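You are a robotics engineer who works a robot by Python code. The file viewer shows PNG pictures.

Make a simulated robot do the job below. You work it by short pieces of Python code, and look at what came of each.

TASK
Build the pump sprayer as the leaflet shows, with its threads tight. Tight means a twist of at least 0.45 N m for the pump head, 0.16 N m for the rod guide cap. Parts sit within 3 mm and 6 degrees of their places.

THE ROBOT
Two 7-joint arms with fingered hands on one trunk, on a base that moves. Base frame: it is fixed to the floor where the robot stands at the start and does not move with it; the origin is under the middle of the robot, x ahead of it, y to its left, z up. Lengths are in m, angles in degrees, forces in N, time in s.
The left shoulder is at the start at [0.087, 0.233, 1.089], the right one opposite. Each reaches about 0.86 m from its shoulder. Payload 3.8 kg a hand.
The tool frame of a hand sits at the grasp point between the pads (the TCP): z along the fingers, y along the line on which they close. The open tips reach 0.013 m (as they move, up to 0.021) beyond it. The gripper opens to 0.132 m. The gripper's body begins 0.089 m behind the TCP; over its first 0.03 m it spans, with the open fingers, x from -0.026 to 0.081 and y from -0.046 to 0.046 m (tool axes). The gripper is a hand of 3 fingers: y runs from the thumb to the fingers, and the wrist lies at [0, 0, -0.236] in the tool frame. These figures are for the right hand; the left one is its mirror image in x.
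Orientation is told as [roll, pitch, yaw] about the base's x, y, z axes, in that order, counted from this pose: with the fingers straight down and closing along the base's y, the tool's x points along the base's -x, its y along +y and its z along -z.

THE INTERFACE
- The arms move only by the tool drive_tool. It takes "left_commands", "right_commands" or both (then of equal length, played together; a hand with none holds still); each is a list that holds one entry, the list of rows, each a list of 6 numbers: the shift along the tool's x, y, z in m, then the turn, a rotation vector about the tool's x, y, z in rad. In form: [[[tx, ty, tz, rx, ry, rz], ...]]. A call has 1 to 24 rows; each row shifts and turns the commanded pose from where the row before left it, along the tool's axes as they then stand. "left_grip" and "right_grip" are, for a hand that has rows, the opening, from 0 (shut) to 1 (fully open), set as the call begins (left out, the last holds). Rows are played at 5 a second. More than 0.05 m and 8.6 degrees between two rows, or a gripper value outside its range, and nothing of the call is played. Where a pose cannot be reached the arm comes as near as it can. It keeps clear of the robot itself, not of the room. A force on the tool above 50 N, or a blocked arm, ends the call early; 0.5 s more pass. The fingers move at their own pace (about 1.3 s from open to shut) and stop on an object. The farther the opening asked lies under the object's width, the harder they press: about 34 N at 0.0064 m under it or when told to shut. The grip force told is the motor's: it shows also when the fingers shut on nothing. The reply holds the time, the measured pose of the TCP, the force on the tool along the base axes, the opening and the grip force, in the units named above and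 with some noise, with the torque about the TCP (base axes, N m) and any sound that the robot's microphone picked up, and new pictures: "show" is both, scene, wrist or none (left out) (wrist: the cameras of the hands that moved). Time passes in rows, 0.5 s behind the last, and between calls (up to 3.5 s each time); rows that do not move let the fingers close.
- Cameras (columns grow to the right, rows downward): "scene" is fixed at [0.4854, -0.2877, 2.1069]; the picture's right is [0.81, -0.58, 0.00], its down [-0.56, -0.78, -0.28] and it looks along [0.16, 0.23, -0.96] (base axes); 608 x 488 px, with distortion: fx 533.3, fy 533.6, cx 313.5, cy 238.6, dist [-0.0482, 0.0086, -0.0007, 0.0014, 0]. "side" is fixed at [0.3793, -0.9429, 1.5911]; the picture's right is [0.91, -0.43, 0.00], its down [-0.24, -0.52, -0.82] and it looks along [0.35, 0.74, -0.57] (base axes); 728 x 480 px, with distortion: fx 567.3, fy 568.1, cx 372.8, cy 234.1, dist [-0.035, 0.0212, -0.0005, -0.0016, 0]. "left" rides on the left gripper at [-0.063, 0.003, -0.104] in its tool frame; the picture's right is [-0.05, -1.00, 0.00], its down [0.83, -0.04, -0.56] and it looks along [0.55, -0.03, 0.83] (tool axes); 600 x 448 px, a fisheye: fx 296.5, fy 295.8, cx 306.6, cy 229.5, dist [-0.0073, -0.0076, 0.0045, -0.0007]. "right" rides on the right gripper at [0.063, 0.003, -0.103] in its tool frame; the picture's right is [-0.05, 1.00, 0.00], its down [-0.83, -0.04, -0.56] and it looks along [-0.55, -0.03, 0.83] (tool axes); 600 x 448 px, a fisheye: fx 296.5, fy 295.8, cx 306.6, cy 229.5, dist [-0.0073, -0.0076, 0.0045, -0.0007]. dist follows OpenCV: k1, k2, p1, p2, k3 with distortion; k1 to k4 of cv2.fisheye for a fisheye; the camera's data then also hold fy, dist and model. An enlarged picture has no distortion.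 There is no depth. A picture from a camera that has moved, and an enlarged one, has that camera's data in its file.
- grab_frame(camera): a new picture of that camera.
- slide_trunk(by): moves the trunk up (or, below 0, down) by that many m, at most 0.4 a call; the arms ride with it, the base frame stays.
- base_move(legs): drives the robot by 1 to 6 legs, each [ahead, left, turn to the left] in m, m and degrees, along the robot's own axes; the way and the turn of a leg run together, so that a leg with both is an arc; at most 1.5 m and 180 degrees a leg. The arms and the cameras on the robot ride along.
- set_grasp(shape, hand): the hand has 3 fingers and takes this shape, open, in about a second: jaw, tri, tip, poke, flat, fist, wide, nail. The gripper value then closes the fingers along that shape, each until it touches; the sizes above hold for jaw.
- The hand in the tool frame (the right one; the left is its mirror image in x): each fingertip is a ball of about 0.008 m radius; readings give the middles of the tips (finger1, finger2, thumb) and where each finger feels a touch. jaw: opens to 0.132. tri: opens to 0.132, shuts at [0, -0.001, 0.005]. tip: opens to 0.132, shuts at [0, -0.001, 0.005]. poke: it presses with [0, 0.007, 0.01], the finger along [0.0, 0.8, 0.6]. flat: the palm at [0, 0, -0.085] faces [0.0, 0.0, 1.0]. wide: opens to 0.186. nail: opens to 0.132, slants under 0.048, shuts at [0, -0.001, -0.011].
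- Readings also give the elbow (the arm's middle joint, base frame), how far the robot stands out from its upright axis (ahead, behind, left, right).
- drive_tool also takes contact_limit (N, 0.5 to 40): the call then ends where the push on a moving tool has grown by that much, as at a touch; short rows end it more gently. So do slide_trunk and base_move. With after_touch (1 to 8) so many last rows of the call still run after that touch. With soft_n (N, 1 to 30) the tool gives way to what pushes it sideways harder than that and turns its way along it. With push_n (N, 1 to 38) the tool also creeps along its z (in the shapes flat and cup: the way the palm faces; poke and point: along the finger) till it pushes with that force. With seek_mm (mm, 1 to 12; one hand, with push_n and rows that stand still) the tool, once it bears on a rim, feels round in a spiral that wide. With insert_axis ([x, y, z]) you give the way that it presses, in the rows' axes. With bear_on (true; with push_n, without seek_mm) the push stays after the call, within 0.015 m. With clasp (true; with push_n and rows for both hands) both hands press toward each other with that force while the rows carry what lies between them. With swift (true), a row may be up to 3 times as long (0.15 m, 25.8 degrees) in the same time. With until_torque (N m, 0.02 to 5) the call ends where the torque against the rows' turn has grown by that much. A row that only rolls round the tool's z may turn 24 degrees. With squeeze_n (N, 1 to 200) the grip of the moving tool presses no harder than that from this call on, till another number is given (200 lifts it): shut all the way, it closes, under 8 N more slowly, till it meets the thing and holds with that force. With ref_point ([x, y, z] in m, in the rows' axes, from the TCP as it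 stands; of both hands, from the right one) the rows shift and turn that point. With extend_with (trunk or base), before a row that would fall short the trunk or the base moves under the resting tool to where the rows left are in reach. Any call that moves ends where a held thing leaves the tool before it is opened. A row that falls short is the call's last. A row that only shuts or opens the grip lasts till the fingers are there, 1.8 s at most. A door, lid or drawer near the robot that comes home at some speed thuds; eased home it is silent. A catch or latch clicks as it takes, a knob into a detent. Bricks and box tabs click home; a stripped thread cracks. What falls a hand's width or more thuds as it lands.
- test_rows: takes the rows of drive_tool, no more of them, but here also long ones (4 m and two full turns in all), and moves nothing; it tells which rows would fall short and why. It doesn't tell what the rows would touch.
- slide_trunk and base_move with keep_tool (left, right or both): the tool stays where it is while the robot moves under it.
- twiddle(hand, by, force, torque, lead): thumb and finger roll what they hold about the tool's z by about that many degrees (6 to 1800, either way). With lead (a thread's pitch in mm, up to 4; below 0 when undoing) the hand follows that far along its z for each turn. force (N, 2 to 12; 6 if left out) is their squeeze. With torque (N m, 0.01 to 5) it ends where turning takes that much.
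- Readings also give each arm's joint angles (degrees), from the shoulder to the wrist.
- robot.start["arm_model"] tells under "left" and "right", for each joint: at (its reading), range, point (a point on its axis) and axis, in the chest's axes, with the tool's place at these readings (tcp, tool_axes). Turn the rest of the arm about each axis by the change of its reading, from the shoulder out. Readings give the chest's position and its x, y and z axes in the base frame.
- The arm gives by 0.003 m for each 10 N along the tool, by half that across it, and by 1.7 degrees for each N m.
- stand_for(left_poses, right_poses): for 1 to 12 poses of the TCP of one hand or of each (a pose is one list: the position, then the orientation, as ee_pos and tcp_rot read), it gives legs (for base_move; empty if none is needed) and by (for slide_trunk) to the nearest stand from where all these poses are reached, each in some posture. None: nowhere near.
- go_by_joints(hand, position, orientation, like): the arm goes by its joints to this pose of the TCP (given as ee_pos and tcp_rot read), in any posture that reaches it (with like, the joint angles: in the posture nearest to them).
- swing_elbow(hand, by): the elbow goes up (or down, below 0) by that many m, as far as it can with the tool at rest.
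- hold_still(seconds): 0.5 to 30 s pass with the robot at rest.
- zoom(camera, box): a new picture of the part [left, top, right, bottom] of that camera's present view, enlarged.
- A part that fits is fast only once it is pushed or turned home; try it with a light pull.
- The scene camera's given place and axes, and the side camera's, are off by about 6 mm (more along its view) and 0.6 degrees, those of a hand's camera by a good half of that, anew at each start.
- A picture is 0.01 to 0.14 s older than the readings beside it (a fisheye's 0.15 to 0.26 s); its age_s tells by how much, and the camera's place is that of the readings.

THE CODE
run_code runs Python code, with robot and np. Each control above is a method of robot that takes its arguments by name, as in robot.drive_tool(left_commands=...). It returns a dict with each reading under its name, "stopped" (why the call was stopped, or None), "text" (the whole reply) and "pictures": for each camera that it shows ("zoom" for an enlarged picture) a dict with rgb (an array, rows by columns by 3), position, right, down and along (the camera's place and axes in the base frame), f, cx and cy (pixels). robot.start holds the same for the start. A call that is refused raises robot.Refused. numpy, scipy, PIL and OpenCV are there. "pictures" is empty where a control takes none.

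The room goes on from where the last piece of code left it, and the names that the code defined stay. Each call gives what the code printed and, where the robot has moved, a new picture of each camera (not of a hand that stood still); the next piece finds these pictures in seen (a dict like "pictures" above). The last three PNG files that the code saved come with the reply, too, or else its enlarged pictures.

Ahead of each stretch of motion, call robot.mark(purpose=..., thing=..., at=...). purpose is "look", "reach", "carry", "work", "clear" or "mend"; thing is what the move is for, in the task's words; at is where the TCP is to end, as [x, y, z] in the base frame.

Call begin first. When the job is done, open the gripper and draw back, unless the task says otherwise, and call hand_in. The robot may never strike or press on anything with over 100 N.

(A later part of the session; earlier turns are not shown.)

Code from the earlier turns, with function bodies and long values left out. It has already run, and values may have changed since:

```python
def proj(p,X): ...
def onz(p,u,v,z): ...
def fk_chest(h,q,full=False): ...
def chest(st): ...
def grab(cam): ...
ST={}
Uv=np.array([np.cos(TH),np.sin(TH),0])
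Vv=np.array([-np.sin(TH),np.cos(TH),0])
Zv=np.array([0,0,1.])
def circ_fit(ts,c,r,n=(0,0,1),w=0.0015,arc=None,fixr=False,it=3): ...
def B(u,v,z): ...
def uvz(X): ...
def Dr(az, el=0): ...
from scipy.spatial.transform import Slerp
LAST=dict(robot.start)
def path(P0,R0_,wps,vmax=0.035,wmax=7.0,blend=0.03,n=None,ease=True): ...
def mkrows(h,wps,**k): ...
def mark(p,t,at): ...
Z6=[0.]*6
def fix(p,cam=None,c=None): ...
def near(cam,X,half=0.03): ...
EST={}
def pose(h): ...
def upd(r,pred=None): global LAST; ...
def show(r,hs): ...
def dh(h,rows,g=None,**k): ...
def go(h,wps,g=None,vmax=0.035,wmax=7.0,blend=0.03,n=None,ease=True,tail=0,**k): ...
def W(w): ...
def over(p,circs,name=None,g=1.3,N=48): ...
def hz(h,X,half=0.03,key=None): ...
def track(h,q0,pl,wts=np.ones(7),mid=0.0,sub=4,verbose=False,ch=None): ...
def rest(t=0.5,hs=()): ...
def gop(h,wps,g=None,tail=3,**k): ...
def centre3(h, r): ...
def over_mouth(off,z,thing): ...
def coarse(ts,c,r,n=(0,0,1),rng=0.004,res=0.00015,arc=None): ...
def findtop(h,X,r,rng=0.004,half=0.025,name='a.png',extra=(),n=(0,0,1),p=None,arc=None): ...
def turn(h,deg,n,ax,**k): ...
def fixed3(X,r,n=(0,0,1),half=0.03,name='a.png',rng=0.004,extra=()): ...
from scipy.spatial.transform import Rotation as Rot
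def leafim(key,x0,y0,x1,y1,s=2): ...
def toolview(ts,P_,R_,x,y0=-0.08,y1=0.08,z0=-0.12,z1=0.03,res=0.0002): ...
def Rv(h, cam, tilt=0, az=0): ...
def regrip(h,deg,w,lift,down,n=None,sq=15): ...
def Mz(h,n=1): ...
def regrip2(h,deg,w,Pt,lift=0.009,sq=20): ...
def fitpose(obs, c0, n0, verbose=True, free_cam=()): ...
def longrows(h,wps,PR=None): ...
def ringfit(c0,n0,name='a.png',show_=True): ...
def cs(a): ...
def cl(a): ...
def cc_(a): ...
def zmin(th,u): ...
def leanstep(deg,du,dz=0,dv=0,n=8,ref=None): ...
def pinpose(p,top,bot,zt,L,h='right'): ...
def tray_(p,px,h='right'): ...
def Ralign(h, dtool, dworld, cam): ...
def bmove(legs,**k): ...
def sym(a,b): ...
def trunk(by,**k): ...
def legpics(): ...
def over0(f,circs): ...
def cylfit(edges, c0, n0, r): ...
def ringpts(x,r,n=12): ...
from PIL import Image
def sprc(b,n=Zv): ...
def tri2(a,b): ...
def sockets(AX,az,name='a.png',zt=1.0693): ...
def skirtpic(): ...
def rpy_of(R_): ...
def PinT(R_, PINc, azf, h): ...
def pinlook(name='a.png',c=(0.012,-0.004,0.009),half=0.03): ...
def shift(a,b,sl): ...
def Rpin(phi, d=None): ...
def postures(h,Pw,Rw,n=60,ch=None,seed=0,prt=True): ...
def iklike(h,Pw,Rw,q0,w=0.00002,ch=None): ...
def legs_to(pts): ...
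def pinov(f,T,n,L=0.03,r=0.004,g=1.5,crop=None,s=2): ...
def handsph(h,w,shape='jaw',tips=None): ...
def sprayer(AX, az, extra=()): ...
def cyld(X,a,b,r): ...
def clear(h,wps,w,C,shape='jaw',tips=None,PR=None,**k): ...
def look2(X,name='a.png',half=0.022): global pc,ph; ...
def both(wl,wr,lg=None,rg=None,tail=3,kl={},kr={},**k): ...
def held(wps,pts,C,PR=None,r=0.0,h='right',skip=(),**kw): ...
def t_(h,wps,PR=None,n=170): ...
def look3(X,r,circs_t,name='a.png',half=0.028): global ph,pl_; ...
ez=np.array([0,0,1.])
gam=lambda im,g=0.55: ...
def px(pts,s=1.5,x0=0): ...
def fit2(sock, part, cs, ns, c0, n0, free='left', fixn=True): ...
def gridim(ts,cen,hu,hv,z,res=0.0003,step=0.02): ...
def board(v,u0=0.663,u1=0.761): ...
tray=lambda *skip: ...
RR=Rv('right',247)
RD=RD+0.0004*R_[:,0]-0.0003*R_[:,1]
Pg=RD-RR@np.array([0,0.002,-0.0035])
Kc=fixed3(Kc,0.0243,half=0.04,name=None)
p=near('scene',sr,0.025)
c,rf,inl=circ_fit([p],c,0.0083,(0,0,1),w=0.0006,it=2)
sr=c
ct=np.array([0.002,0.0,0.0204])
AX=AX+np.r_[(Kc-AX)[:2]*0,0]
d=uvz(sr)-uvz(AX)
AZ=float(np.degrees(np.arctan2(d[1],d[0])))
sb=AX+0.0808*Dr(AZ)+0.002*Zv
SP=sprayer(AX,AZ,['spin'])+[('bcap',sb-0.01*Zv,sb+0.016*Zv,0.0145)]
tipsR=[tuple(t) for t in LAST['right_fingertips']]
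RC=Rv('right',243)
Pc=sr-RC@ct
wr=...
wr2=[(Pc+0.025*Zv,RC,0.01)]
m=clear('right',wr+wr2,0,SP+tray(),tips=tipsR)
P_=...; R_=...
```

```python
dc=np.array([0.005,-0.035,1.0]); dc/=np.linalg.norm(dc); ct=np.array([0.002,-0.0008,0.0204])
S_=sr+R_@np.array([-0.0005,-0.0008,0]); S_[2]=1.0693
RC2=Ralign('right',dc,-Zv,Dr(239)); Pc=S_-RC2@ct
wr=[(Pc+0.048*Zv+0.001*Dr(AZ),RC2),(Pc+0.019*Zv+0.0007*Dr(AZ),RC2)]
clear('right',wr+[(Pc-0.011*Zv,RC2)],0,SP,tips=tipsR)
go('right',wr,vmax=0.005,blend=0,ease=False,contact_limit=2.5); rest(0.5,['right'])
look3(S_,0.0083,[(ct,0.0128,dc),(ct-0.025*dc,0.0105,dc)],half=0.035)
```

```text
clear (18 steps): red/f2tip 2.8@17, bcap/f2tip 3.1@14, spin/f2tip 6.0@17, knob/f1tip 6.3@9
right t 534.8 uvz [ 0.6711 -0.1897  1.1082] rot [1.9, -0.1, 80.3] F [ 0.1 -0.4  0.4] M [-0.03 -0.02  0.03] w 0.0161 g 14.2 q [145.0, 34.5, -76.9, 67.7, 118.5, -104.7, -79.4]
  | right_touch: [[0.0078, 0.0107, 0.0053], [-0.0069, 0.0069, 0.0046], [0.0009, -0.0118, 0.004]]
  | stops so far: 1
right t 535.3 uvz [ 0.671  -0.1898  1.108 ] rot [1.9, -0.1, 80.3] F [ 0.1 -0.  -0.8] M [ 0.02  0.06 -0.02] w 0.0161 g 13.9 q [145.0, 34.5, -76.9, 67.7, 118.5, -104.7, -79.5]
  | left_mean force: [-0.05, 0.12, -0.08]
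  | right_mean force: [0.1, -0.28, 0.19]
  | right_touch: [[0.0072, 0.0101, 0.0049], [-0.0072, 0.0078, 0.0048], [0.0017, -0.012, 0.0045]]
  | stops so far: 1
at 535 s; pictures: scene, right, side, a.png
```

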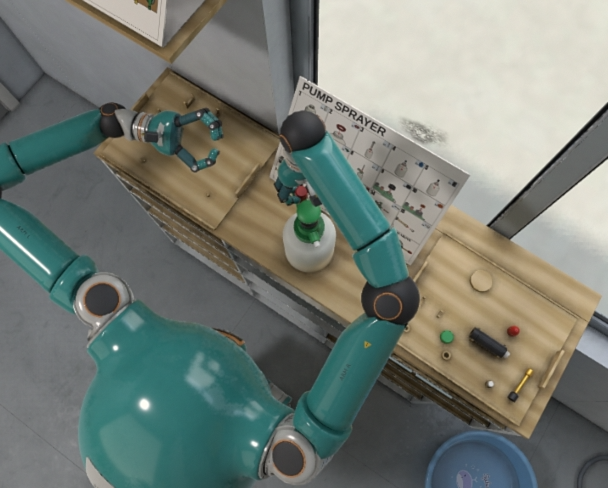

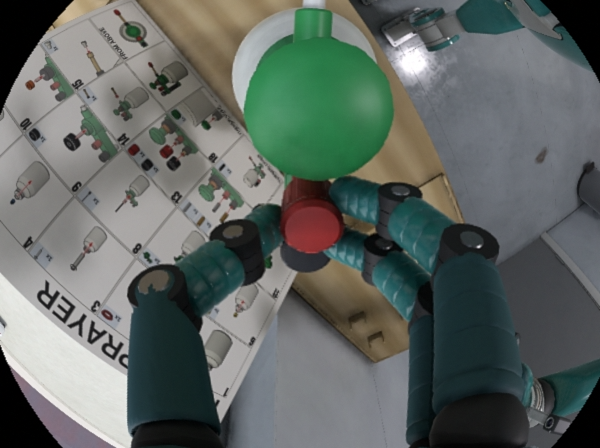

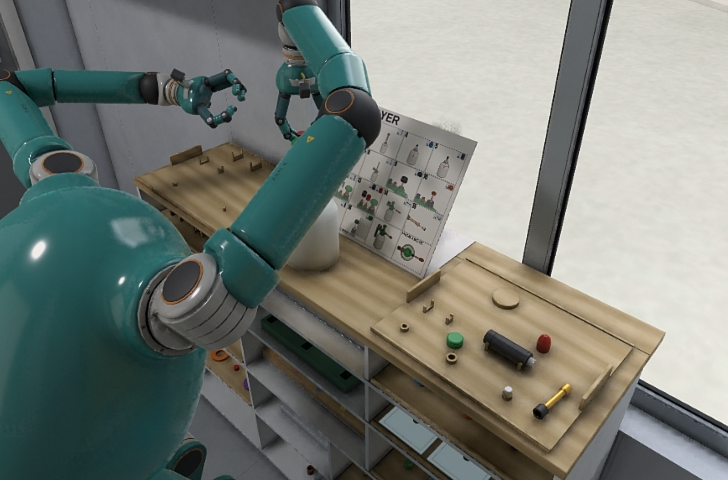

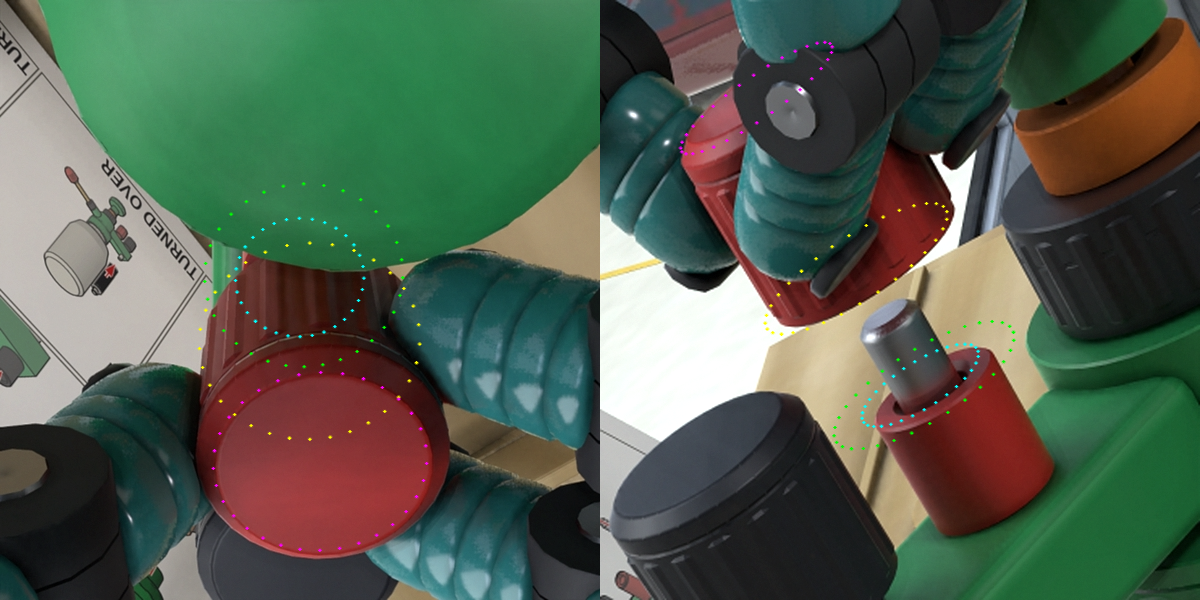

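```python
P_,R_=pose('right')
mark('work','red cap: press it home',P_-0.029*Zv)
go('right',[(P_-0.02*Zv,RC2,0.004),(P_-0.034*Zv,RC2,0.0015)],blend=0,ease=False,contact_limit=9)
rest(0.5,['right']); print('cap bottom over socket top',((pose('right')[0]+pose('right')[1]@ct-S_)[2]*1e3).round(1))
look3(S_-0.005*Zv,0.0083,[(ct,0.0128,dc),(ct-0.025*dc,0.0105,dc)],half=0.035)
```

```text
right t 538.6 uvz [ 0.6711 -0.1902  1.0796] rot [2.0, -0.6, 79.9] F [0.7 0.6 8.7] M [-0.02 -0.06  0.03] w 0.0166 g 19.7 q [142.4, 35.9, -78.0, 72.9, 117.6, -100.4, -77.4]
  | right_touch: [[0.0074, 0.0109, 0.0036], [-0.0059, 0.0072, 0.004], [0.0013, -0.0117, 0.0043]]
  | heard: snap
  | stops so far: 1
right t 539.1 uvz [ 0.6711 -0.1902  1.0796] rot [2.0, -0.6, 79.9] F [0.9 0.8 7.9] M [-0.05 -0.05 -0.02] w 0.0166 g 20.2 q [142.4, 35.9, -78.0, 72.9, 117.6, -100.4, -77.4]
  | left_mean force: [0.12, 0.18, -0.14]
  | right_mean force: [-0.56, 0.8, 7.94]
  | right_touch: [[0.0083, 0.0114, 0.0032], [-0.0068, 0.0073, 0.004], [0.0007, -0.0124, 0.004]]
  | stops so far: 1
cap bottom over socket top -10.2
at 539 s; pictures: scene, right, side, a.png
```

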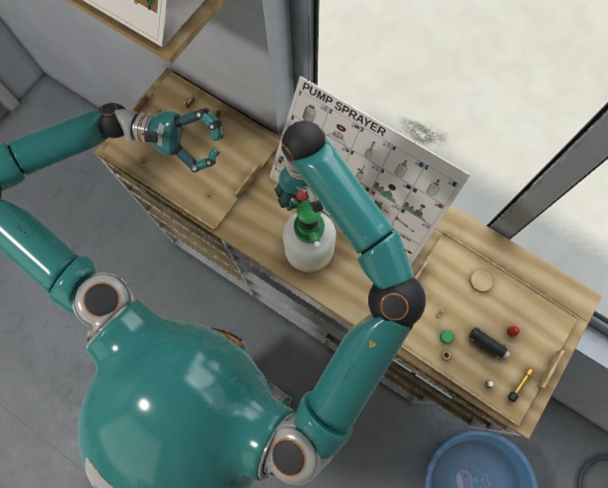

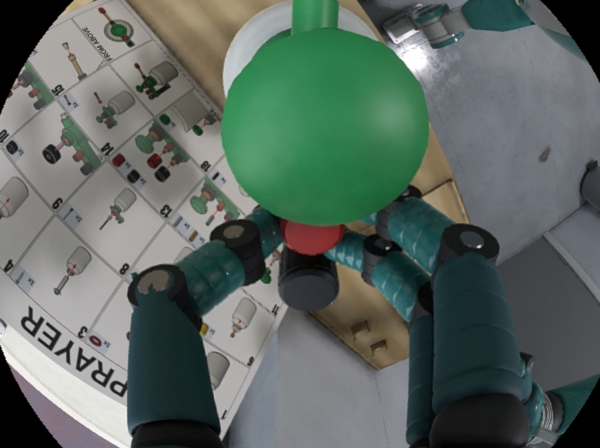

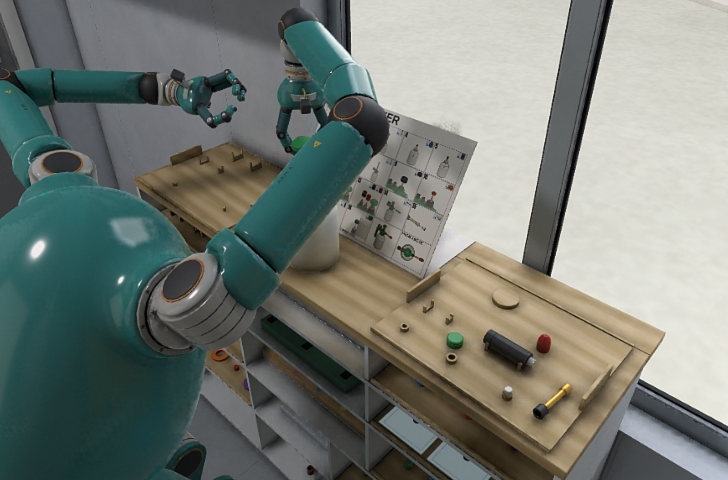

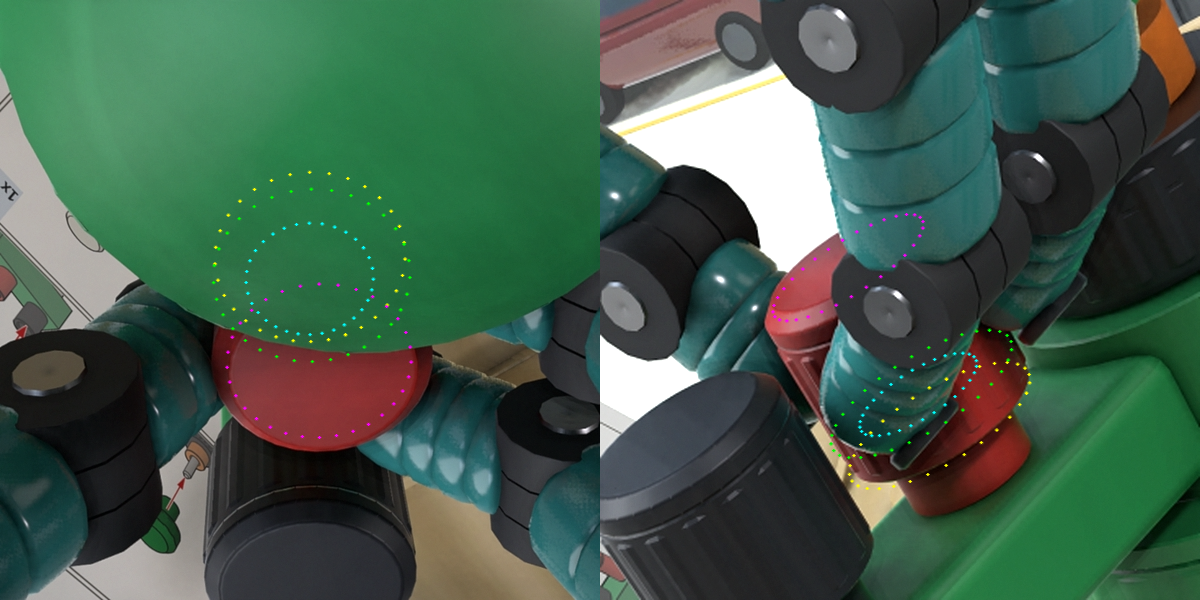

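```python
P_,R_=pose('right')
go('right',[(P_+0.0052*Zv,None)],vmax=0.0013,ease=False,tail=3)
a=hz('left',S_-0.008*Zv,0.03)
F=uvz(LAST['right_mean force']); print(F)
```

```text
right t 540.6 uvz [ 0.6709 -0.1911  1.0809] rot [1.9, -0.5, 80.0] F [0.3 0.3 0.3] M [-0.04 -0.04  0.  ] w 0.0164 g 14.0 q [142.5, 35.7, -77.9, 72.5, 117.7, -100.8, -77.4]
  | left_mean force: [0.05, -0.22, -0.24]
  | right_mean force: [0.19, 0.25, 0.97]
  | right_touch: [[0.008, 0.0111, 0.0033], [-0.0069, 0.0074, 0.0052], [0.0012, -0.0117, 0.0042]]
  | stops so far: 1
[0.267  0.1653 0.97  ]
at 541 s; pictures: scene, side, 1459_zoom.png
```

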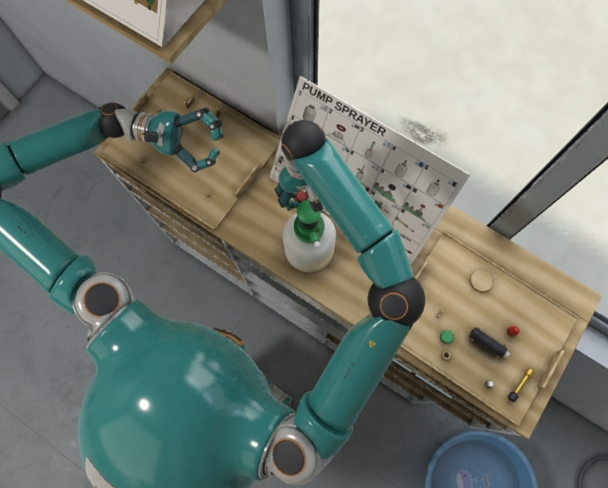

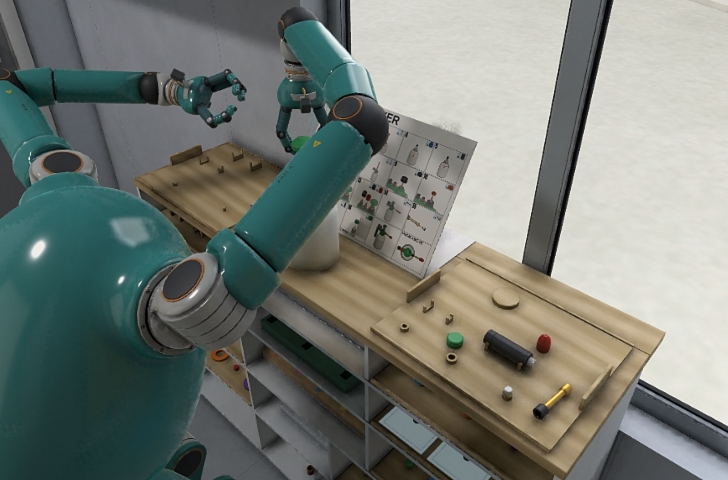

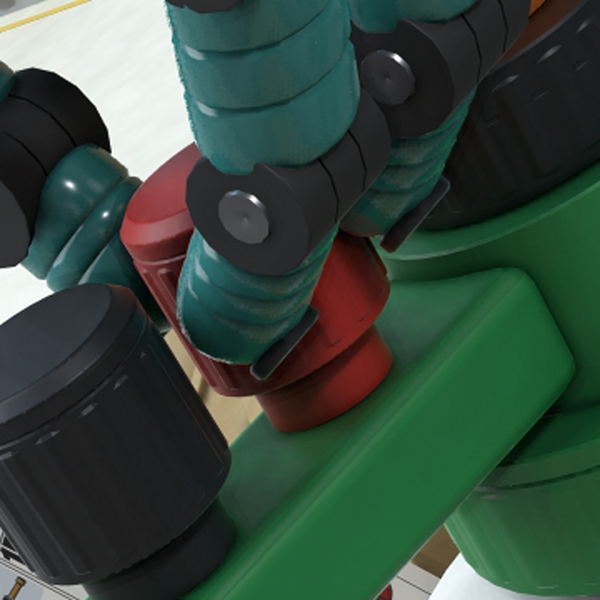

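```python
print(LAST['time'])
P_,R_=pose('right')
go('right',[(P_+0.002*Zv,None)],vmax=0.001,ease=False,tail=3)
b=hz('left',S_-0.008*Zv,0.03)
Image.fromarray(np.hstack([gam(a['rgb'],0.7),gam(b['rgb'],0.7)])).save('a.png')
```

```text
540.6
right t 541.7 uvz [ 0.6711 -0.191   1.082 ] rot [1.9, -0.5, 80.1] F [ 0.4  0.2 -3.1] M [ 0.   -0.02  0.01] w 0.016 g 19.9 q [142.5, 35.7, -77.8, 72.4, 117.7, -100.9, -77.5]
  | left_mean force: [0.08, 0.01, -0.42]
  | right_mean force: [-0.24, -0.08, -2.24]
  | right_touch: [[0.0073, 0.0114, 0.0039], [-0.0072, 0.0067, 0.0059], [0.0009, -0.0124, 0.0047]]
  | stops so far: 1
at 542 s; pictures: scene, side, a.png
```

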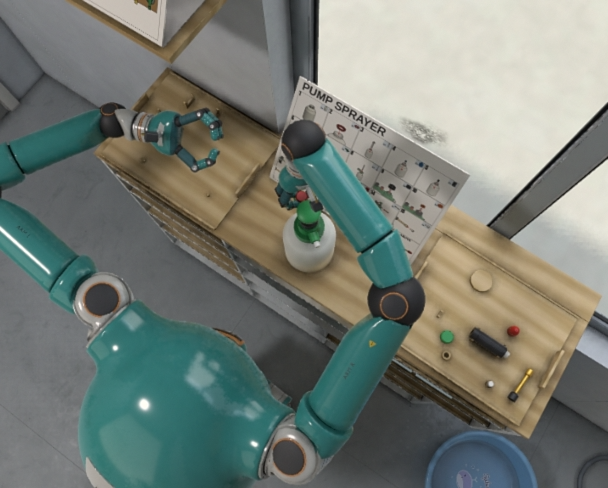

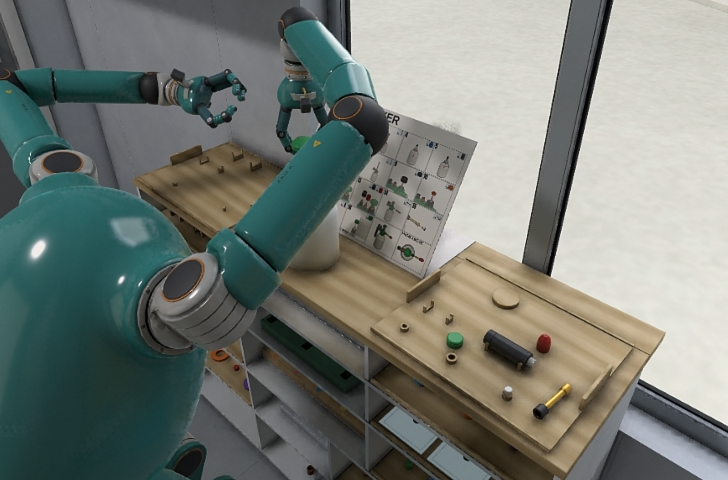

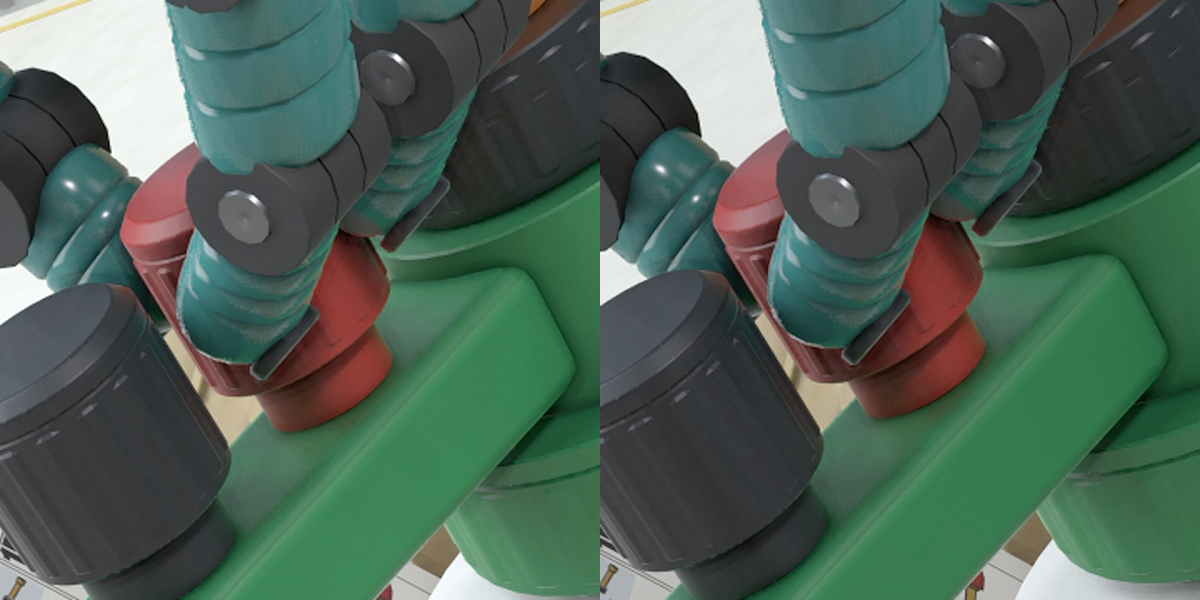

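```python
P_,R_=pose('right')
mark('clear','red cap',P_+0.08*Zv)
go('right',[(P_-0.0016*Zv,None)],n=2,ease=False)
dh('right',[Z6]*2,W(0.04))
P_,R_=pose('right')
def sprayer2(AX,az,extra=()):
    o=np.array(AX); d=Dr(az)
    return sprayer(AX,az,extra)+[('bcap',o+0.0808*d-0.008*Zv,o+0.0808*d+0.018*Zv,0.0145),('rcap',o+0.0465*d-0.008*Zv,o+0.0465*d+0.018*Zv,0.013)]
SP=sprayer2(AX,AZ)
LB=B(0.603,-0.809,0.856); ld=Dr(-4); RLn=Rv('right',176); PLn=LB+0.045*ld; PLn[2]=0.861
wr=[(P_+0.03*Zv,R_,0.011),(P_+0.06*Zv+0.002*Dr(AZ),Rv('right',239,1,35),0.016),(P_+B(0.006,-0.004,0.09),Rv('right',238,7,35),0.022),(B(0.69,-0.30,1.18),Rv('right',228,9,25)),(B(0.68,-0.52,1.09),Rv('right',205,4,20)),(PLn+0.05*Zv,RLn)]
print(t_('right',wr+[(PLn,RLn)])); clear('right',wr[:2],0.04,SP); clear('right',wr[2:],0.04,SP+tray(),PR=wr[1]); print(len(mkrows('right',wr,vmax=0.048,blend=0.015)))
for w in(0.02,0.024): clear('right',[(PLn,RLn)],w,tray('lance'),PR=wr[-1])
```

```text
right t 542.6 uvz [ 0.6712 -0.1909  1.081 ] rot [2.1, -0.3, 80.0] F [-0.8 -0.6 -1.2] M [-0.   -0.03 -0.02] w 0.016 g 14.0 q [142.5, 35.7, -77.8, 72.5, 117.7, -100.9, -77.5]
  | right_touch: [[0.0079, 0.0113, 0.0042], [-0.0072, 0.0069, 0.005], [0.0008, -0.0124, 0.0034]]
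  | stops so far: 1
right t 543.9 uvz [ 0.6713 -0.1909  1.0813] rot [2.1, -0.3, 79.9] F [-0.1  0.6 -0.3] M [0.   0.   0.01] w 0.0399 g 0.2 q [142.5, 35.7, -77.8, 72.4, 117.7, -100.9, -77.5]
  | left_mean force: [0.1, -0.17, 0.0]
  | right_mean force: [-0.1, 0.07, 0.02]
  | stops so far: 1
every row is in reach
  clear (16 steps): rcap/f1tip 8.4@0, knob/f1tip 9.5@6, bcap/f2tip 14.8@0, red/thtip 15.4@0
  clear (180 steps): board/thnail 21.0@179, knob/f1tip 23.2@0, dome/f1tip 24.8@0, handle/f2nail 29.5@176
22
  clear (13 steps): bench/f1nail 5.9@12, board/thdip 6.0@12, handle/f2dip 15.4@12, swirl/f1dip 22.6@12
  clear (13 steps): board/thdip 6.0@12, bench/f1nail 6.1@12, handle/f2dip 13.9@12, swirl/f1dip 21.8@12
at 544 s; pictures: scene, right, side
```

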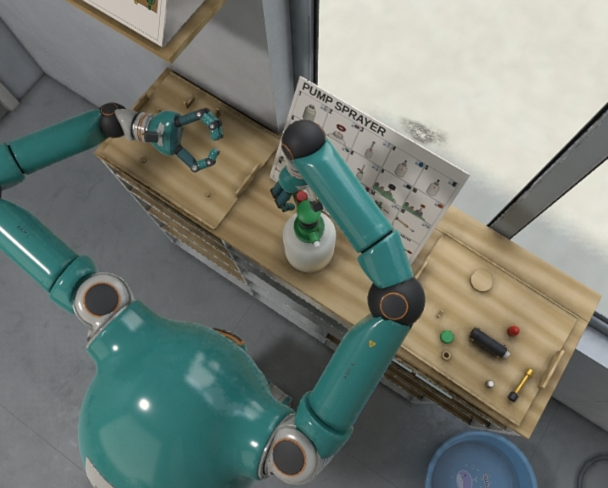

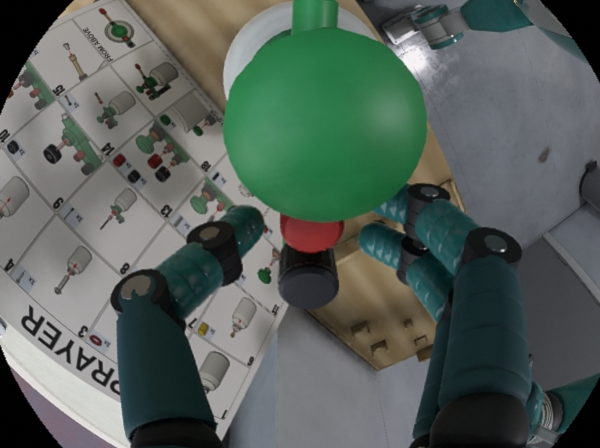

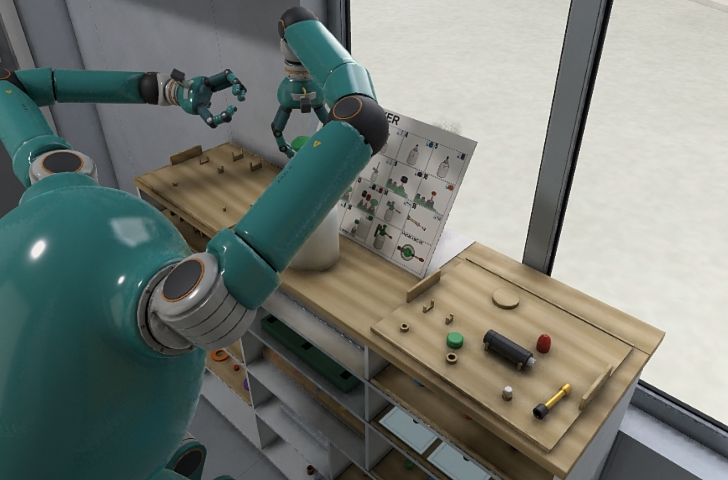

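```python
go('right',wr[:2],blend=0.005,ease=False)
mark('reach','lance',PLn)
gop('right',wr[2:],g=W(0.024),vmax=0.045,blend=0.02,tail=3)
ph=hz('right',LB+0.042*ld,0.06); pl_=hz('left',AX+0.06*Dr(AZ),0.045)
Image.fromarray(np.hstack([gam(ph['rgb'],0.7),gam(pl_['rgb'],0.7)])).save('a.png')
Image.fromarray(leafim('right7',0,0,1,1)).save('tmp.png') if False else None
```

```text
right t 545.4 uvz [ 0.6733 -0.189   1.1407] rot [-0.4, -1.0, 80.0] F [-0.2  0.6  0.1] M [-0.01 -0.03  0.03] w 0.0399 g 0.0 q [148.9, 33.1, -77.8, 63.0, 118.5, -106.8, -81.4]
  | stops so far: 1
right t 549.7 uvz [ 0.648  -0.8126  0.9108] rot [-0.1, 0.1, 17.0] F [-0.8  0.3 -0.2] M [ 0.02 -0.02  0.  ] w 0.0239 g 0.1 q [111.7, 106.6, -90.8, 80.4, 106.2, -85.8, -88.5]
  | left_mean force: [0.26, -0.14, -0.21]
  | right_mean force: [0.01, -0.14, -0.08]
  | stops so far: 1
at 550 s; pictures: scene, right, side, a.png
```

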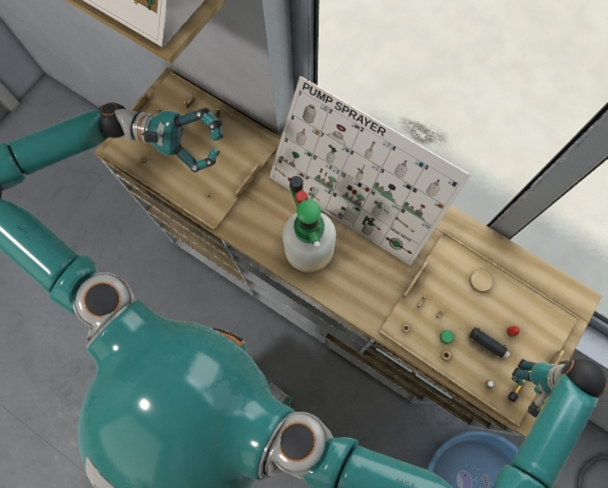

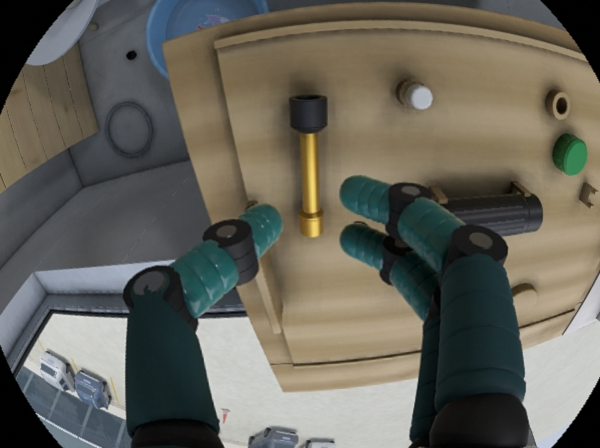

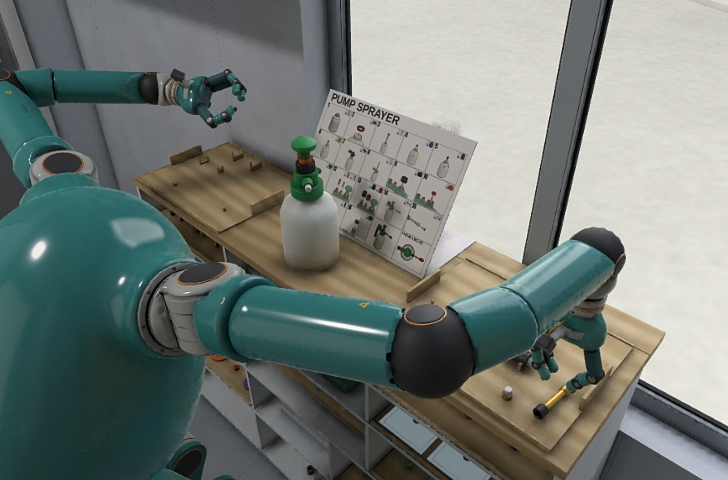

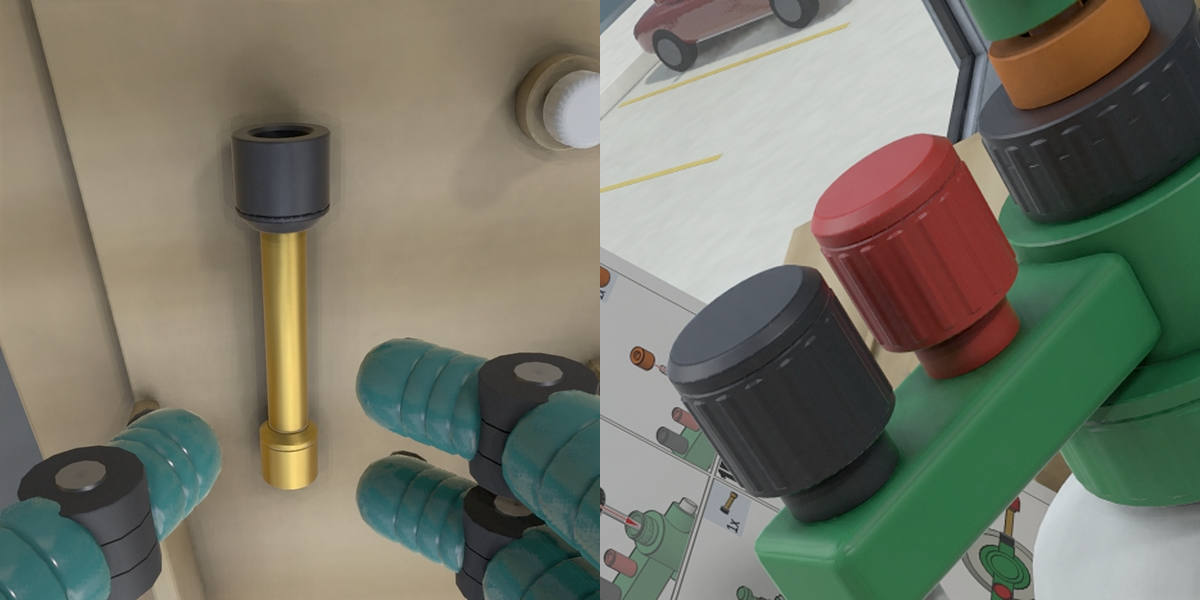

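```python
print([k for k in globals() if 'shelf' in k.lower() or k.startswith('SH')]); print(list(ST.keys()))
f=fix(grab('scene'))
for z in (1.30,1.35,1.40,1.45,1.5): print(z,uvz(onz(f,171,62,z)).round(3),uvz(onz(f,66,0,z)).round(3))
# stored left-hand views that contain the corner
X=onz(f,171,62,1.4)
for k,ts in ST.items():
    for t in ts:
        ft=fix(t); q=proj(ft,X); H,Wd=t['rgb'].shape[:2]
        if (X-ft['position'])@ft['along']>0 and 0<q[0]<Wd and 0<q[1]<H: print(k,t['cam'],q.round(0))
```

```text
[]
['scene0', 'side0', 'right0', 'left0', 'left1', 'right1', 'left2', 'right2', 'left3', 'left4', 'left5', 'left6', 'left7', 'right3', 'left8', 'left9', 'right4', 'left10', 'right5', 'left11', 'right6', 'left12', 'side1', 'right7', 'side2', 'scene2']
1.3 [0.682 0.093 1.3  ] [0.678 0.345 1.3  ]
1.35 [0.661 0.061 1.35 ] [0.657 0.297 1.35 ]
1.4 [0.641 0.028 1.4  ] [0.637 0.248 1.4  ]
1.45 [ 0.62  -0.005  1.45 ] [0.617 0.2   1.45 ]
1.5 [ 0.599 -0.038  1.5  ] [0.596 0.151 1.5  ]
at 550 s; pictures: none, as the robot has not moved
```

```python
def armclear(h,qs):
    c,Rc=chest(LAST); best=(9,0); bw=(9,0)
    for i,q in enumerate(qs):
        P,A,pts,ax=fk_chest(h,q,True); W_=c+pts@Rc.T
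        X=np.array([uvz(W_[3]+(W_[5]-W_[3])*t) for t in np.linspace(0,1,9)])
        d=np.linalg.norm(np.maximum(np.array([0.63,0.02,1.30])-X,0),axis=1)-0.055
        if d.min()<best[0]: best=(d.min(),i)
        w=(0.857-X[:,0]-0.05).min()
        if w<bw[0]: bw=(w,i)
    print('  shelf %.0f mm @%d, wall %.0f mm @%d'%(best[0]*1e3,best[1],bw[0]*1e3,bw[1]))
Kc=fixed3(Kc,0.0243,half=0.04,name=None)
p=near('scene',AX+0.063*Dr(AZ)+0.018*Zv,0.04); cs=[]
for rad,r in((0.0465,0.0106),(0.0808,0.0121)):
    X=AX+rad*Dr(AZ)+0.0175*Zv; c=coarse([p],X,r,(0,0,1),0.005); c,rf,inl=circ_fit([p],c,r,(0,0,1),w=0.0006,it=2); cs.append((c,rf,Zv)); d=uvz(c-AX); print(uvz(c).round(4),rf,inl,np.hypot(*d[:2]),np.degrees(np.arctan2(d[1],d[0])))
over(p,cs,'a.png')
def pinchpose(AX,az,rad=0.070,lean=18):
    R=Rv('left',az-180,lean,az-180); return AX+rad*Dr(az)-0.0275*Zv-R@np.array([0,0,0.005]),R
Pa,Ra=pinchpose(AX,AZ); Pa0=Pa+0.065*Dr(AZ)+0.008*Zv
P_,R_=pose('left'); sl=Slerp([0,1],Rot.from_matrix([R_,Ra]))
wl=[(B(0.69,-0.06,1.09),sl(0.55).as_matrix()),(Pa0,Ra),(Pa,Ra,0.015)]
o=track('left',LAST['left_joint angles'],path(P_,R_,wl),mid=0.02); [print(a[0].round(0),round(a[1],3),a[2].round(2)) for a in o[::2]]
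armclear('left',[a[0] for a in o]); print(t_('left',wl,n=250)); clear('left',wl,0.05,SP)
print(iklike('left',Pa0,Ra,[135,60,-65,80,-75,90,-150]),iklike('left',*pinchpose(AX,80),[135,60,-65,80,-75,90,-125]))
```

```text
fixed [ 0.6428 -0.2286  1.1146] [0.12, 0.12] [(np.float64(24.01), np.float64(0.71)), (np.float64(24.01), np.float64(0.71))]
[ 0.6712 -0.1928  1.0848] 0.010685467944159114 0.4583333333333333 0.04624755938751031 50.681839036488114
[ 0.6912 -0.1641  1.0848] 0.01236117842641655 0.5277777777777778 0.08116999856712975 52.595602919283756
[ 110.  115.  -85.  116. -162.  -47.  -47.] 0.0 [0.3  0.31 1.17]
[  21.  124.    2.  106. -160.  -53.  -43.] 0.0 [0.33 0.27 1.23]
[  10.  140.    8.   98. -158.  -60.  -42.] 0.0 [0.36 0.21 1.29]
[   6.  143.   10.   98. -159.  -60.  -43.] 0.017 [0.37 0.2  1.29]
[   5.  142.    8.  108. -151.  -49.  -55.] 0.049 [0.37 0.2  1.29]
[   2.  134.   15.  130. -142.  -13.  -72.] 0.108 [0.37 0.23 1.26]
[  -4.  129.   29.  142. -134.   12.  -76.] 0.14 [0.37 0.25 1.24]
[ -12.  125.   34.  143. -141.   11.  -76.] 0.143 [0.37 0.27 1.22]
[ -14.  122.   33.  144. -145.   10.  -75.] 0.144 [0.36 0.28 1.2 ]
  shelf 3 mm @5, wall 146 mm @5
left hand would fall short: row 1, 2, 3 (row 1: joint 2, 5 at its end (1 is at the shoulder); short by 0.004 m and 3.0 degrees; another posture of the arm reaches the last pose; with extend_with the robot looks for a place from which the rows are in 
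  clear (59 steps): arm/f1tip 12.5@54, bcap/f1dist 14.3@52, black/f1tip 15.2@52, rcap/f1dist 19.0@58
(array([ 125.,   56.,  -67.,   73.,  -61.,  105., -164.]), np.float64(0.0), array([0.56, 0.12, 1.18])) (array([ 125.,   64.,  -65.,  100.,  -61.,   90., -121.]), np.float64(0.0), array([0.53, 0.17, 1.18]))
at 550 s; pictures: scene, side, a.png
```

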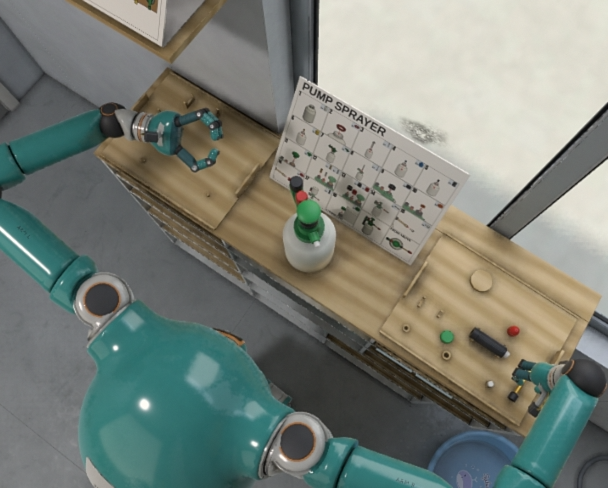

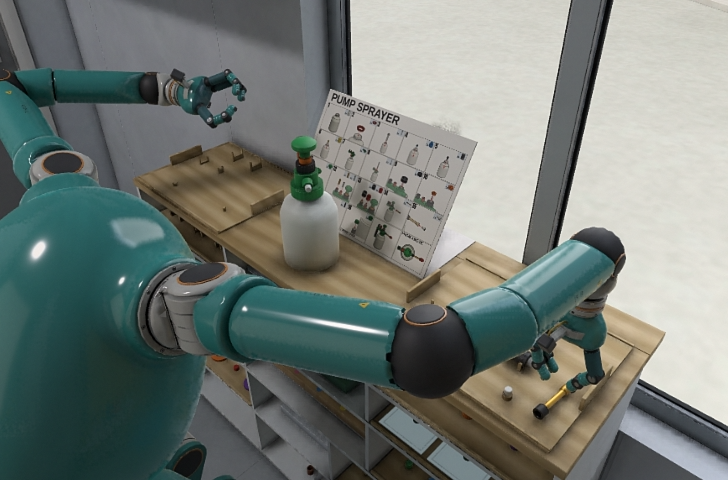

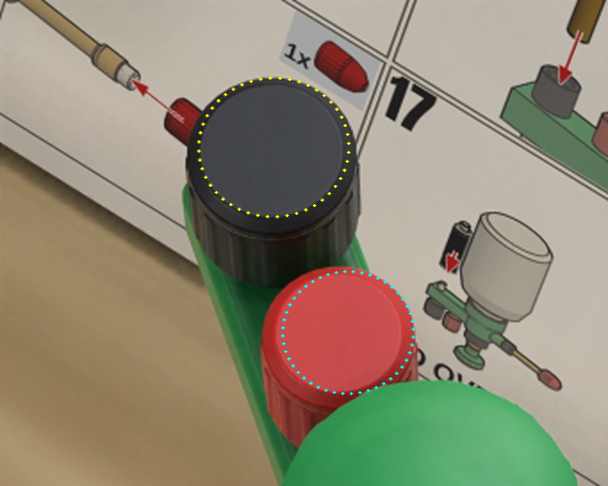

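```python
AZ=52.6; SP=sprayer2(AX,AZ); Pa,Ra=pinchpose(AX,AZ)
def jpath(h,q0,q1,n=30):
    c,Rc=chest(LAST); qs=[np.array(q0)+(np.array(q1)-np.array(q0))*t for t in np.linspace(0,1,n)]
    return qs,[(c+Rc@fk_chest(h,q)[0],Rc@fk_chest(h,q)[1]) for q in qs]
for X,cam in((B(0.64,-0.06,1.06),-100),(B(0.60,-0.08,1.08),-100),(B(0.66,-0.08,1.09),-110)):
    Rj=Rv('left',cam,25,cam); qj=iklike('left',X,Rj,[120,75,-65,100,-70,85,-125]); print(qj)
    qs,pp=jpath('left',LAST['left_joint angles'],qj[0]); print([uvz(p[0]).round(2).tolist() for p in pp[::6]]); armclear('left',qs); clear('left',pp[1:],0.03,SP,PR=pp[0])
    wl=[(Pa+0.035*Dr(AZ)+0.035*Zv,Ra),(Pa+0.008*Dr(AZ)+0.012*Zv,Ra),(Pa,Ra,0.012)]
    o=track('left',qj[0],path(X,Rj,wl),mid=0.02); print(o[-3][0].round(0),o[-1][0].round(0),max(a[1] for a in o)); armclear('left',[a[0] for a in o]); clear('left',wl,0.06,SP,PR=(X,Rj))
```

```text
(array([ 118.,   82.,  -60.,  103.,  -52.,   91., -134.]), np.float64(0.0), array([0.47, 0.24, 1.17]))
[[0.65, -0.01, 1.13], [0.77, 0.01, 1.18], [0.83, 0.03, 1.16], [0.83, 0.01, 1.11], [0.75, -0.04, 1.06]]
  shelf -31 mm @29, wall 149 mm @29
  clear (121 steps): arm/f1nail 65.1@117, bcap/f1dip 66.8@120, black/f1nail 72.1@118, stub/f1nail 80.9@117
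[ 125.   53.  -63.   78.  -61.  104. -156.] [ 123.   53.  -63.   82.  -62.  101. -153.] 8.349822534530492e-07
  shelf -33 mm @0, wall 65 mm @4
  clear (40 steps): bcap/f1tip 4.8@19, black/f1tip 10.3@19, arm/f2tip 17.5@36, rcap/f1tip 21.9@37
(array([ 121.,   83.,  -58.,  110.,  -49.,   90., -126.]), np.float64(0.0), array([0.46, 0.25, 1.18]))
[[0.65, -0.01, 1.13], [0.76, 0.0, 1.19], [0.82, 0.01, 1.18], [0.8, -0.02, 1.13], [0.71, -0.07, 1.08]]
  shelf -41 mm @29, wall 180 mm @20
  clear (119 steps): bcap/f1nail 49.4@106, arm/f1nail 54.0@106, black/f1nail 54.5@106, stub/f1nail 73.3@106
[ 125.   53.  -62.   78.  -61.  104. -155.] [ 123.   53.  -63.   82.  -62.  101. -153.] 8.287539101067104e-07
  shelf -42 mm @0, wall 67 mm @4
  clear (44 steps): bcap/f1tip -8.2@21, black/f1nail 2.6@19, arm/f2tip 17.5@40, rcap/f1tip 21.9@41
(array([ 121.,   73.,  -59.,   91.,  -52.,   99., -142.]), np.float64(0.0), array([0.51, 0.21, 1.18]))
[[0.65, -0.01, 1.13], [0.79, 0.02, 1.18], [0.86, 0.04, 1.17], [0.86, 0.01, 1.12], [0.77, -0.05, 1.08]]
  shelf -52 mm @29, wall 110 mm @29
  clear (131 steps): bcap/f1nail 43.1@130, black/f1nail 49.9@130, arm/f1nail 53.0@130, rcap/f1nail 72.8@130
[ 125.   53.  -63.   78.  -61.  105. -156.] [ 123.   53.  -63.   82.  -62.  101. -153.] 8.398593033355729e-07
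  shelf -43 mm @0, wall 65 mm @2
  clear (33 steps): bcap/f1tip 5.2@12, black/f1tip 14.6@13, arm/f2tip 17.5@29, rcap/f1tip 21.9@30
at 550 s; pictures: none, as the robot has not moved
```

```python
SHB=np.array([[0.682,0.093,1.275],[0.661,0.061,1.325],[0.641,0.028,1.375]])
def roomclear(h,qs,w=0.03,prt=True):
    c,Rc=chest(LAST); S,nm=handsph(h,w); res=[]
    for q in qs:
        P,A,pts,ax=fk_chest(h,q,True); W_=c+pts@Rc.T; Pw,Rw=c+Rc@P,Rc@A
        X=np.vstack([W_[3]+np.outer(np.linspace(0,1,9),W_[5]-W_[3]),Pw+S[:,:3]@Rw.T]); r=np.r_[np.full(9,0.052),S[:,3]]
        X=np.c_[X@Uv,X@Vv,X[:,2]]
        sh=min((np.linalg.norm(np.maximum(b-X,0),axis=1)-r).min() for b in SHB)
        wall=np.where(X[:,1]>-0.06,0.857-X[:,0]-r,9).min()
        leaf=np.where((X[:,1]<-0.03)&(X[:,1]>-0.5)&(X[:,2]<1.2),(0.735+(X[:,2]-0.839)*0.545-X[:,0])*0.878-r,9).min()
        res.append((sh,wall,leaf))
    res=np.array(res); m=res.min(0)
    if prt: print('  shelf %.0f wall %.0f leaflet %.0f mm'%tuple(m*1e3),res.argmin(0))
    return m
for X,cam,le in((B(0.54,-0.08,1.06),-80,15),(B(0.52,-0.12,1.08),-70,20),(B(0.56,-0.12,1.12),-70,25),(B(0.50,-0.06,1.05),-80,15)):
    Rj=Rv('left',cam,le,cam); qj=iklike('left',X,Rj,[115,90,-55,120,-70,90,-100]); print(uvz(X),qj)
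    qs,pp=jpath('left',LAST['left_joint angles'],qj[0]); print('  ',[uvz(p[0]).round(2).tolist() for p in pp[::6]]); roomclear('left',qs); clear('left',pp[1:],0.03,SP,PR=pp[0],top=2)
wl=[(B(0.64,-0.085,1.065),Rv('left',-110,16,-110)),(Pa+0.06*Dr(AZ)+0.012*Zv,Ra),(Pa+0.02*Dr(AZ)+0.003*Zv,Ra,0.02),(Pa,Ra,0.012)]
X=B(0.54,-0.08,1.06); Rj=Rv('left',-80,15,-80); qj=iklike('left',X,Rj,[115,90,-55,120,-70,90,-100])
o=track('left',qj[0],path(X,Rj,wl),mid=0.02); [print(a[0].round(0),round(a[1],3)) for a in o[::2]]; roomclear('left',[a[0] for a in o],0.06); clear('left',wl,0.06,SP,PR=(X,Rj))
```

```text
[ 0.54 -0.08  1.06] (array([122.,  85., -52., 127., -54.,  92., -91.]), np.float64(0.0), array([0.45, 0.25, 1.19]))
   [[0.65, -0.01, 1.13], [0.74, -0.02, 1.19], [0.78, -0.04, 1.18], [0.75, -0.07, 1.13], [0.65, -0.1, 1.08]]
  shelf 50 wall 47 leaflet 90 mm [ 8 12 15]
  clear (113 steps): bcap/thnail 30.9@70, black/thnail 38.3@72
[ 0.52 -0.12  1.08] (array([128.,  82., -51., 131., -54.,  86., -73.]), np.float64(0.0), array([0.46, 0.24, 1.2 ]))
   [[0.65, -0.01, 1.13], [0.73, -0.04, 1.2], [0.76, -0.07, 1.21], [0.72, -0.12, 1.17], [0.62, -0.15, 1.11]]
  shelf 55 wall 66 leaflet 122 mm [ 8 12 14]
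  clear (115 steps): bcap/f2nail 29.7@80, knob/thnail 32.0@78
[ 0.56 -0.12  1.12] (array([127.,  81., -50., 121., -55.,  88., -80.]), np.float64(0.0), array([0.46, 0.23, 1.2 ]))
   [[0.65, -0.01, 1.13], [0.74, -0.02, 1.2], [0.78, -0.05, 1.22], [0.76, -0.09, 1.18], [0.67, -0.13, 1.14]]
  shelf 38 wall 42 leaflet 104 mm [12 13 15]
  clear (112 steps): bcap/thnail 46.6@81, knob/thnail 49.9@87
[ 0.5  -0.06  1.05] (array([121.,  93., -49., 135., -49.,  89., -91.]), np.float64(0.0), array([0.41, 0.27, 1.19]))
   [[0.65, -0.01, 1.13], [0.73, -0.02, 1.19], [0.76, -0.04, 1.19], [0.72, -0.07, 1.14], [0.61, -0.09, 1.08]]
  shelf 52 wall 68 leaflet 116 mm [ 8 12 14]
  clear (115 steps): bcap/thnail 43.9@63, black/thnail 54.6@65
[121.  84. -52. 125. -55.  92. -96.] 0.0
[ 118.   78.  -53.  113.  -57.   97. -115.] 0.0
[ 118.   70.  -54.  100.  -60.  102. -134.] 0.0
[ 120.   58.  -57.   81.  -64.  107. -154.] 0.0
[ 121.   53.  -58.   77.  -65.  107. -157.] 0.0
[ 121.   52.  -59.   82.  -64.  104. -153.] 0.0
  shelf 24 wall 65 leaflet 74 mm [5 6 7]
  clear (64 steps): bcap/f1tip 12.2@37, arm/f1tip 16.1@35, black/f1tip 17.2@37, rcap/f1dist 23.0@63
at 550 s; pictures: none, as the robot has not moved
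```

```python
X=B(0.505,-0.05,1.09); Rj=Rv('left',-80,18,-80); qj=iklike('left',X,Rj,[120,92,-50,130,-52,88,-92]); print(qj)
qs,pp=jpath('left',LAST['left_joint angles'],qj[0]); m=roomclear('left',qs); m2=clear('left',pp[1:],0.02,SP,'nail',PR=pp[0],top=2)
a0,a1=pp[0][0],pp[-1][0]; dev=max(cyld(np.array([p[0]]),a0,a1,0)[0] for p in pp); print('off the line',round(dev,3))
mark('reach','pump head: hold it by its arm',Pa)
if min(m)>0.04 and m2>0.05:
    r=robot.go_by_joints(hand='left',position=[float(a) for a in X],orientation=rpy_of(Rj),like=[float(a) for a in qj[0]]); EST.clear(); upd(r); show(r,['left'])
    r=robot.set_grasp(shape='jaw',hand='left'); upd(r)
    P_,R_=pose('left')
    wl=[(B(0.635,-0.075,1.068),Rv('left',-108,17,-108)),(Pa+0.06*Dr(AZ)+0.012*Zv,Ra)]
    print(t_('left',wl+[(Pa,Ra)],n=250)); clear('left',wl[:1],0.13,SP); clear('left',wl[1:]+[(Pa,Ra)],0.06,SP,PR=wl[0])
```

```text
(array([123.,  95., -47., 129., -45.,  92., -95.]), np.float64(0.0), array([0.4 , 0.28, 1.19]))
  shelf 34 wall 58 leaflet 131 mm [11 12 17]
  clear (117 steps): bcap/thdip 85.3@68, black/thdip 98.5@68
off the line 0.138
at 550 s; pictures: none, as the robot has not moved
```

```python
X=B(0.505,-0.055,1.068); Rj=Rv('left',-80,18,-80); qj=iklike('left',X,Rj,[120,92,-50,130,-52,88,-92]); print(qj)
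qs,pp=jpath('left',LAST['left_joint angles'],qj[0]); m=roomclear('left',qs); m2=clear('left',pp[1:],0.02,SP,'nail',PR=pp[0],top=2)
if min(m)>0.04 and m2>0.05:
    r=robot.go_by_joints(hand='left',position=[float(a) for a in X],orientation=rpy_of(Rj),like=[float(a) for a in qj[0]]); EST.clear(); upd(r); show(r,['left'])
    r=robot.set_grasp(shape='jaw',hand='left'); upd(r)
    P_,R_=pose('left')
    wl=[(B(0.635,-0.075,1.068),Rv('left',-108,17,-108)),(Pa+0.06*Dr(AZ)+0.012*Zv,Ra)]
    print(t_('left',wl+[(Pa,Ra)],n=250)); clear('left',wl[:1],0.13,SP); clear('left',wl[1:]+[(Pa,Ra)],0.06,SP,PR=wl[0])
```

```text
(array([121.,  96., -48., 133., -47.,  89., -95.]), np.float64(0.0), array([0.4 , 0.28, 1.19]))
  shelf 44 wall 66 leaflet 122 mm [10 12 17]
  clear (114 steps): bcap/thdip 75.2@62, black/thdip 87.6@63
left t 553.4 uvz [ 0.5045 -0.0559  1.0681] rot [-0.1, -18.0, -59.1] F [-0.6 -0.5 -0.3] M [-0.02  0.02  0.  ] w 0.0174 g 0.1 q [118.7, 95.1, -45.8, 132.7, -47.3, 89.3, -94.6]
  | stops so far: 1
every row is in reach
  clear (33 steps): bcap/f1tip 32.9@32, arm/f1tip 35.6@32, black/f1tip 37.8@32, stub/f1tip 54.3@32
  clear (41 steps): bcap/f1tip 15.1@14, arm/f1tip 17.5@38, black/f1tip 20.1@34, rcap/f1dist 23.0@40
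at 554 s; pictures: scene, left, side
```

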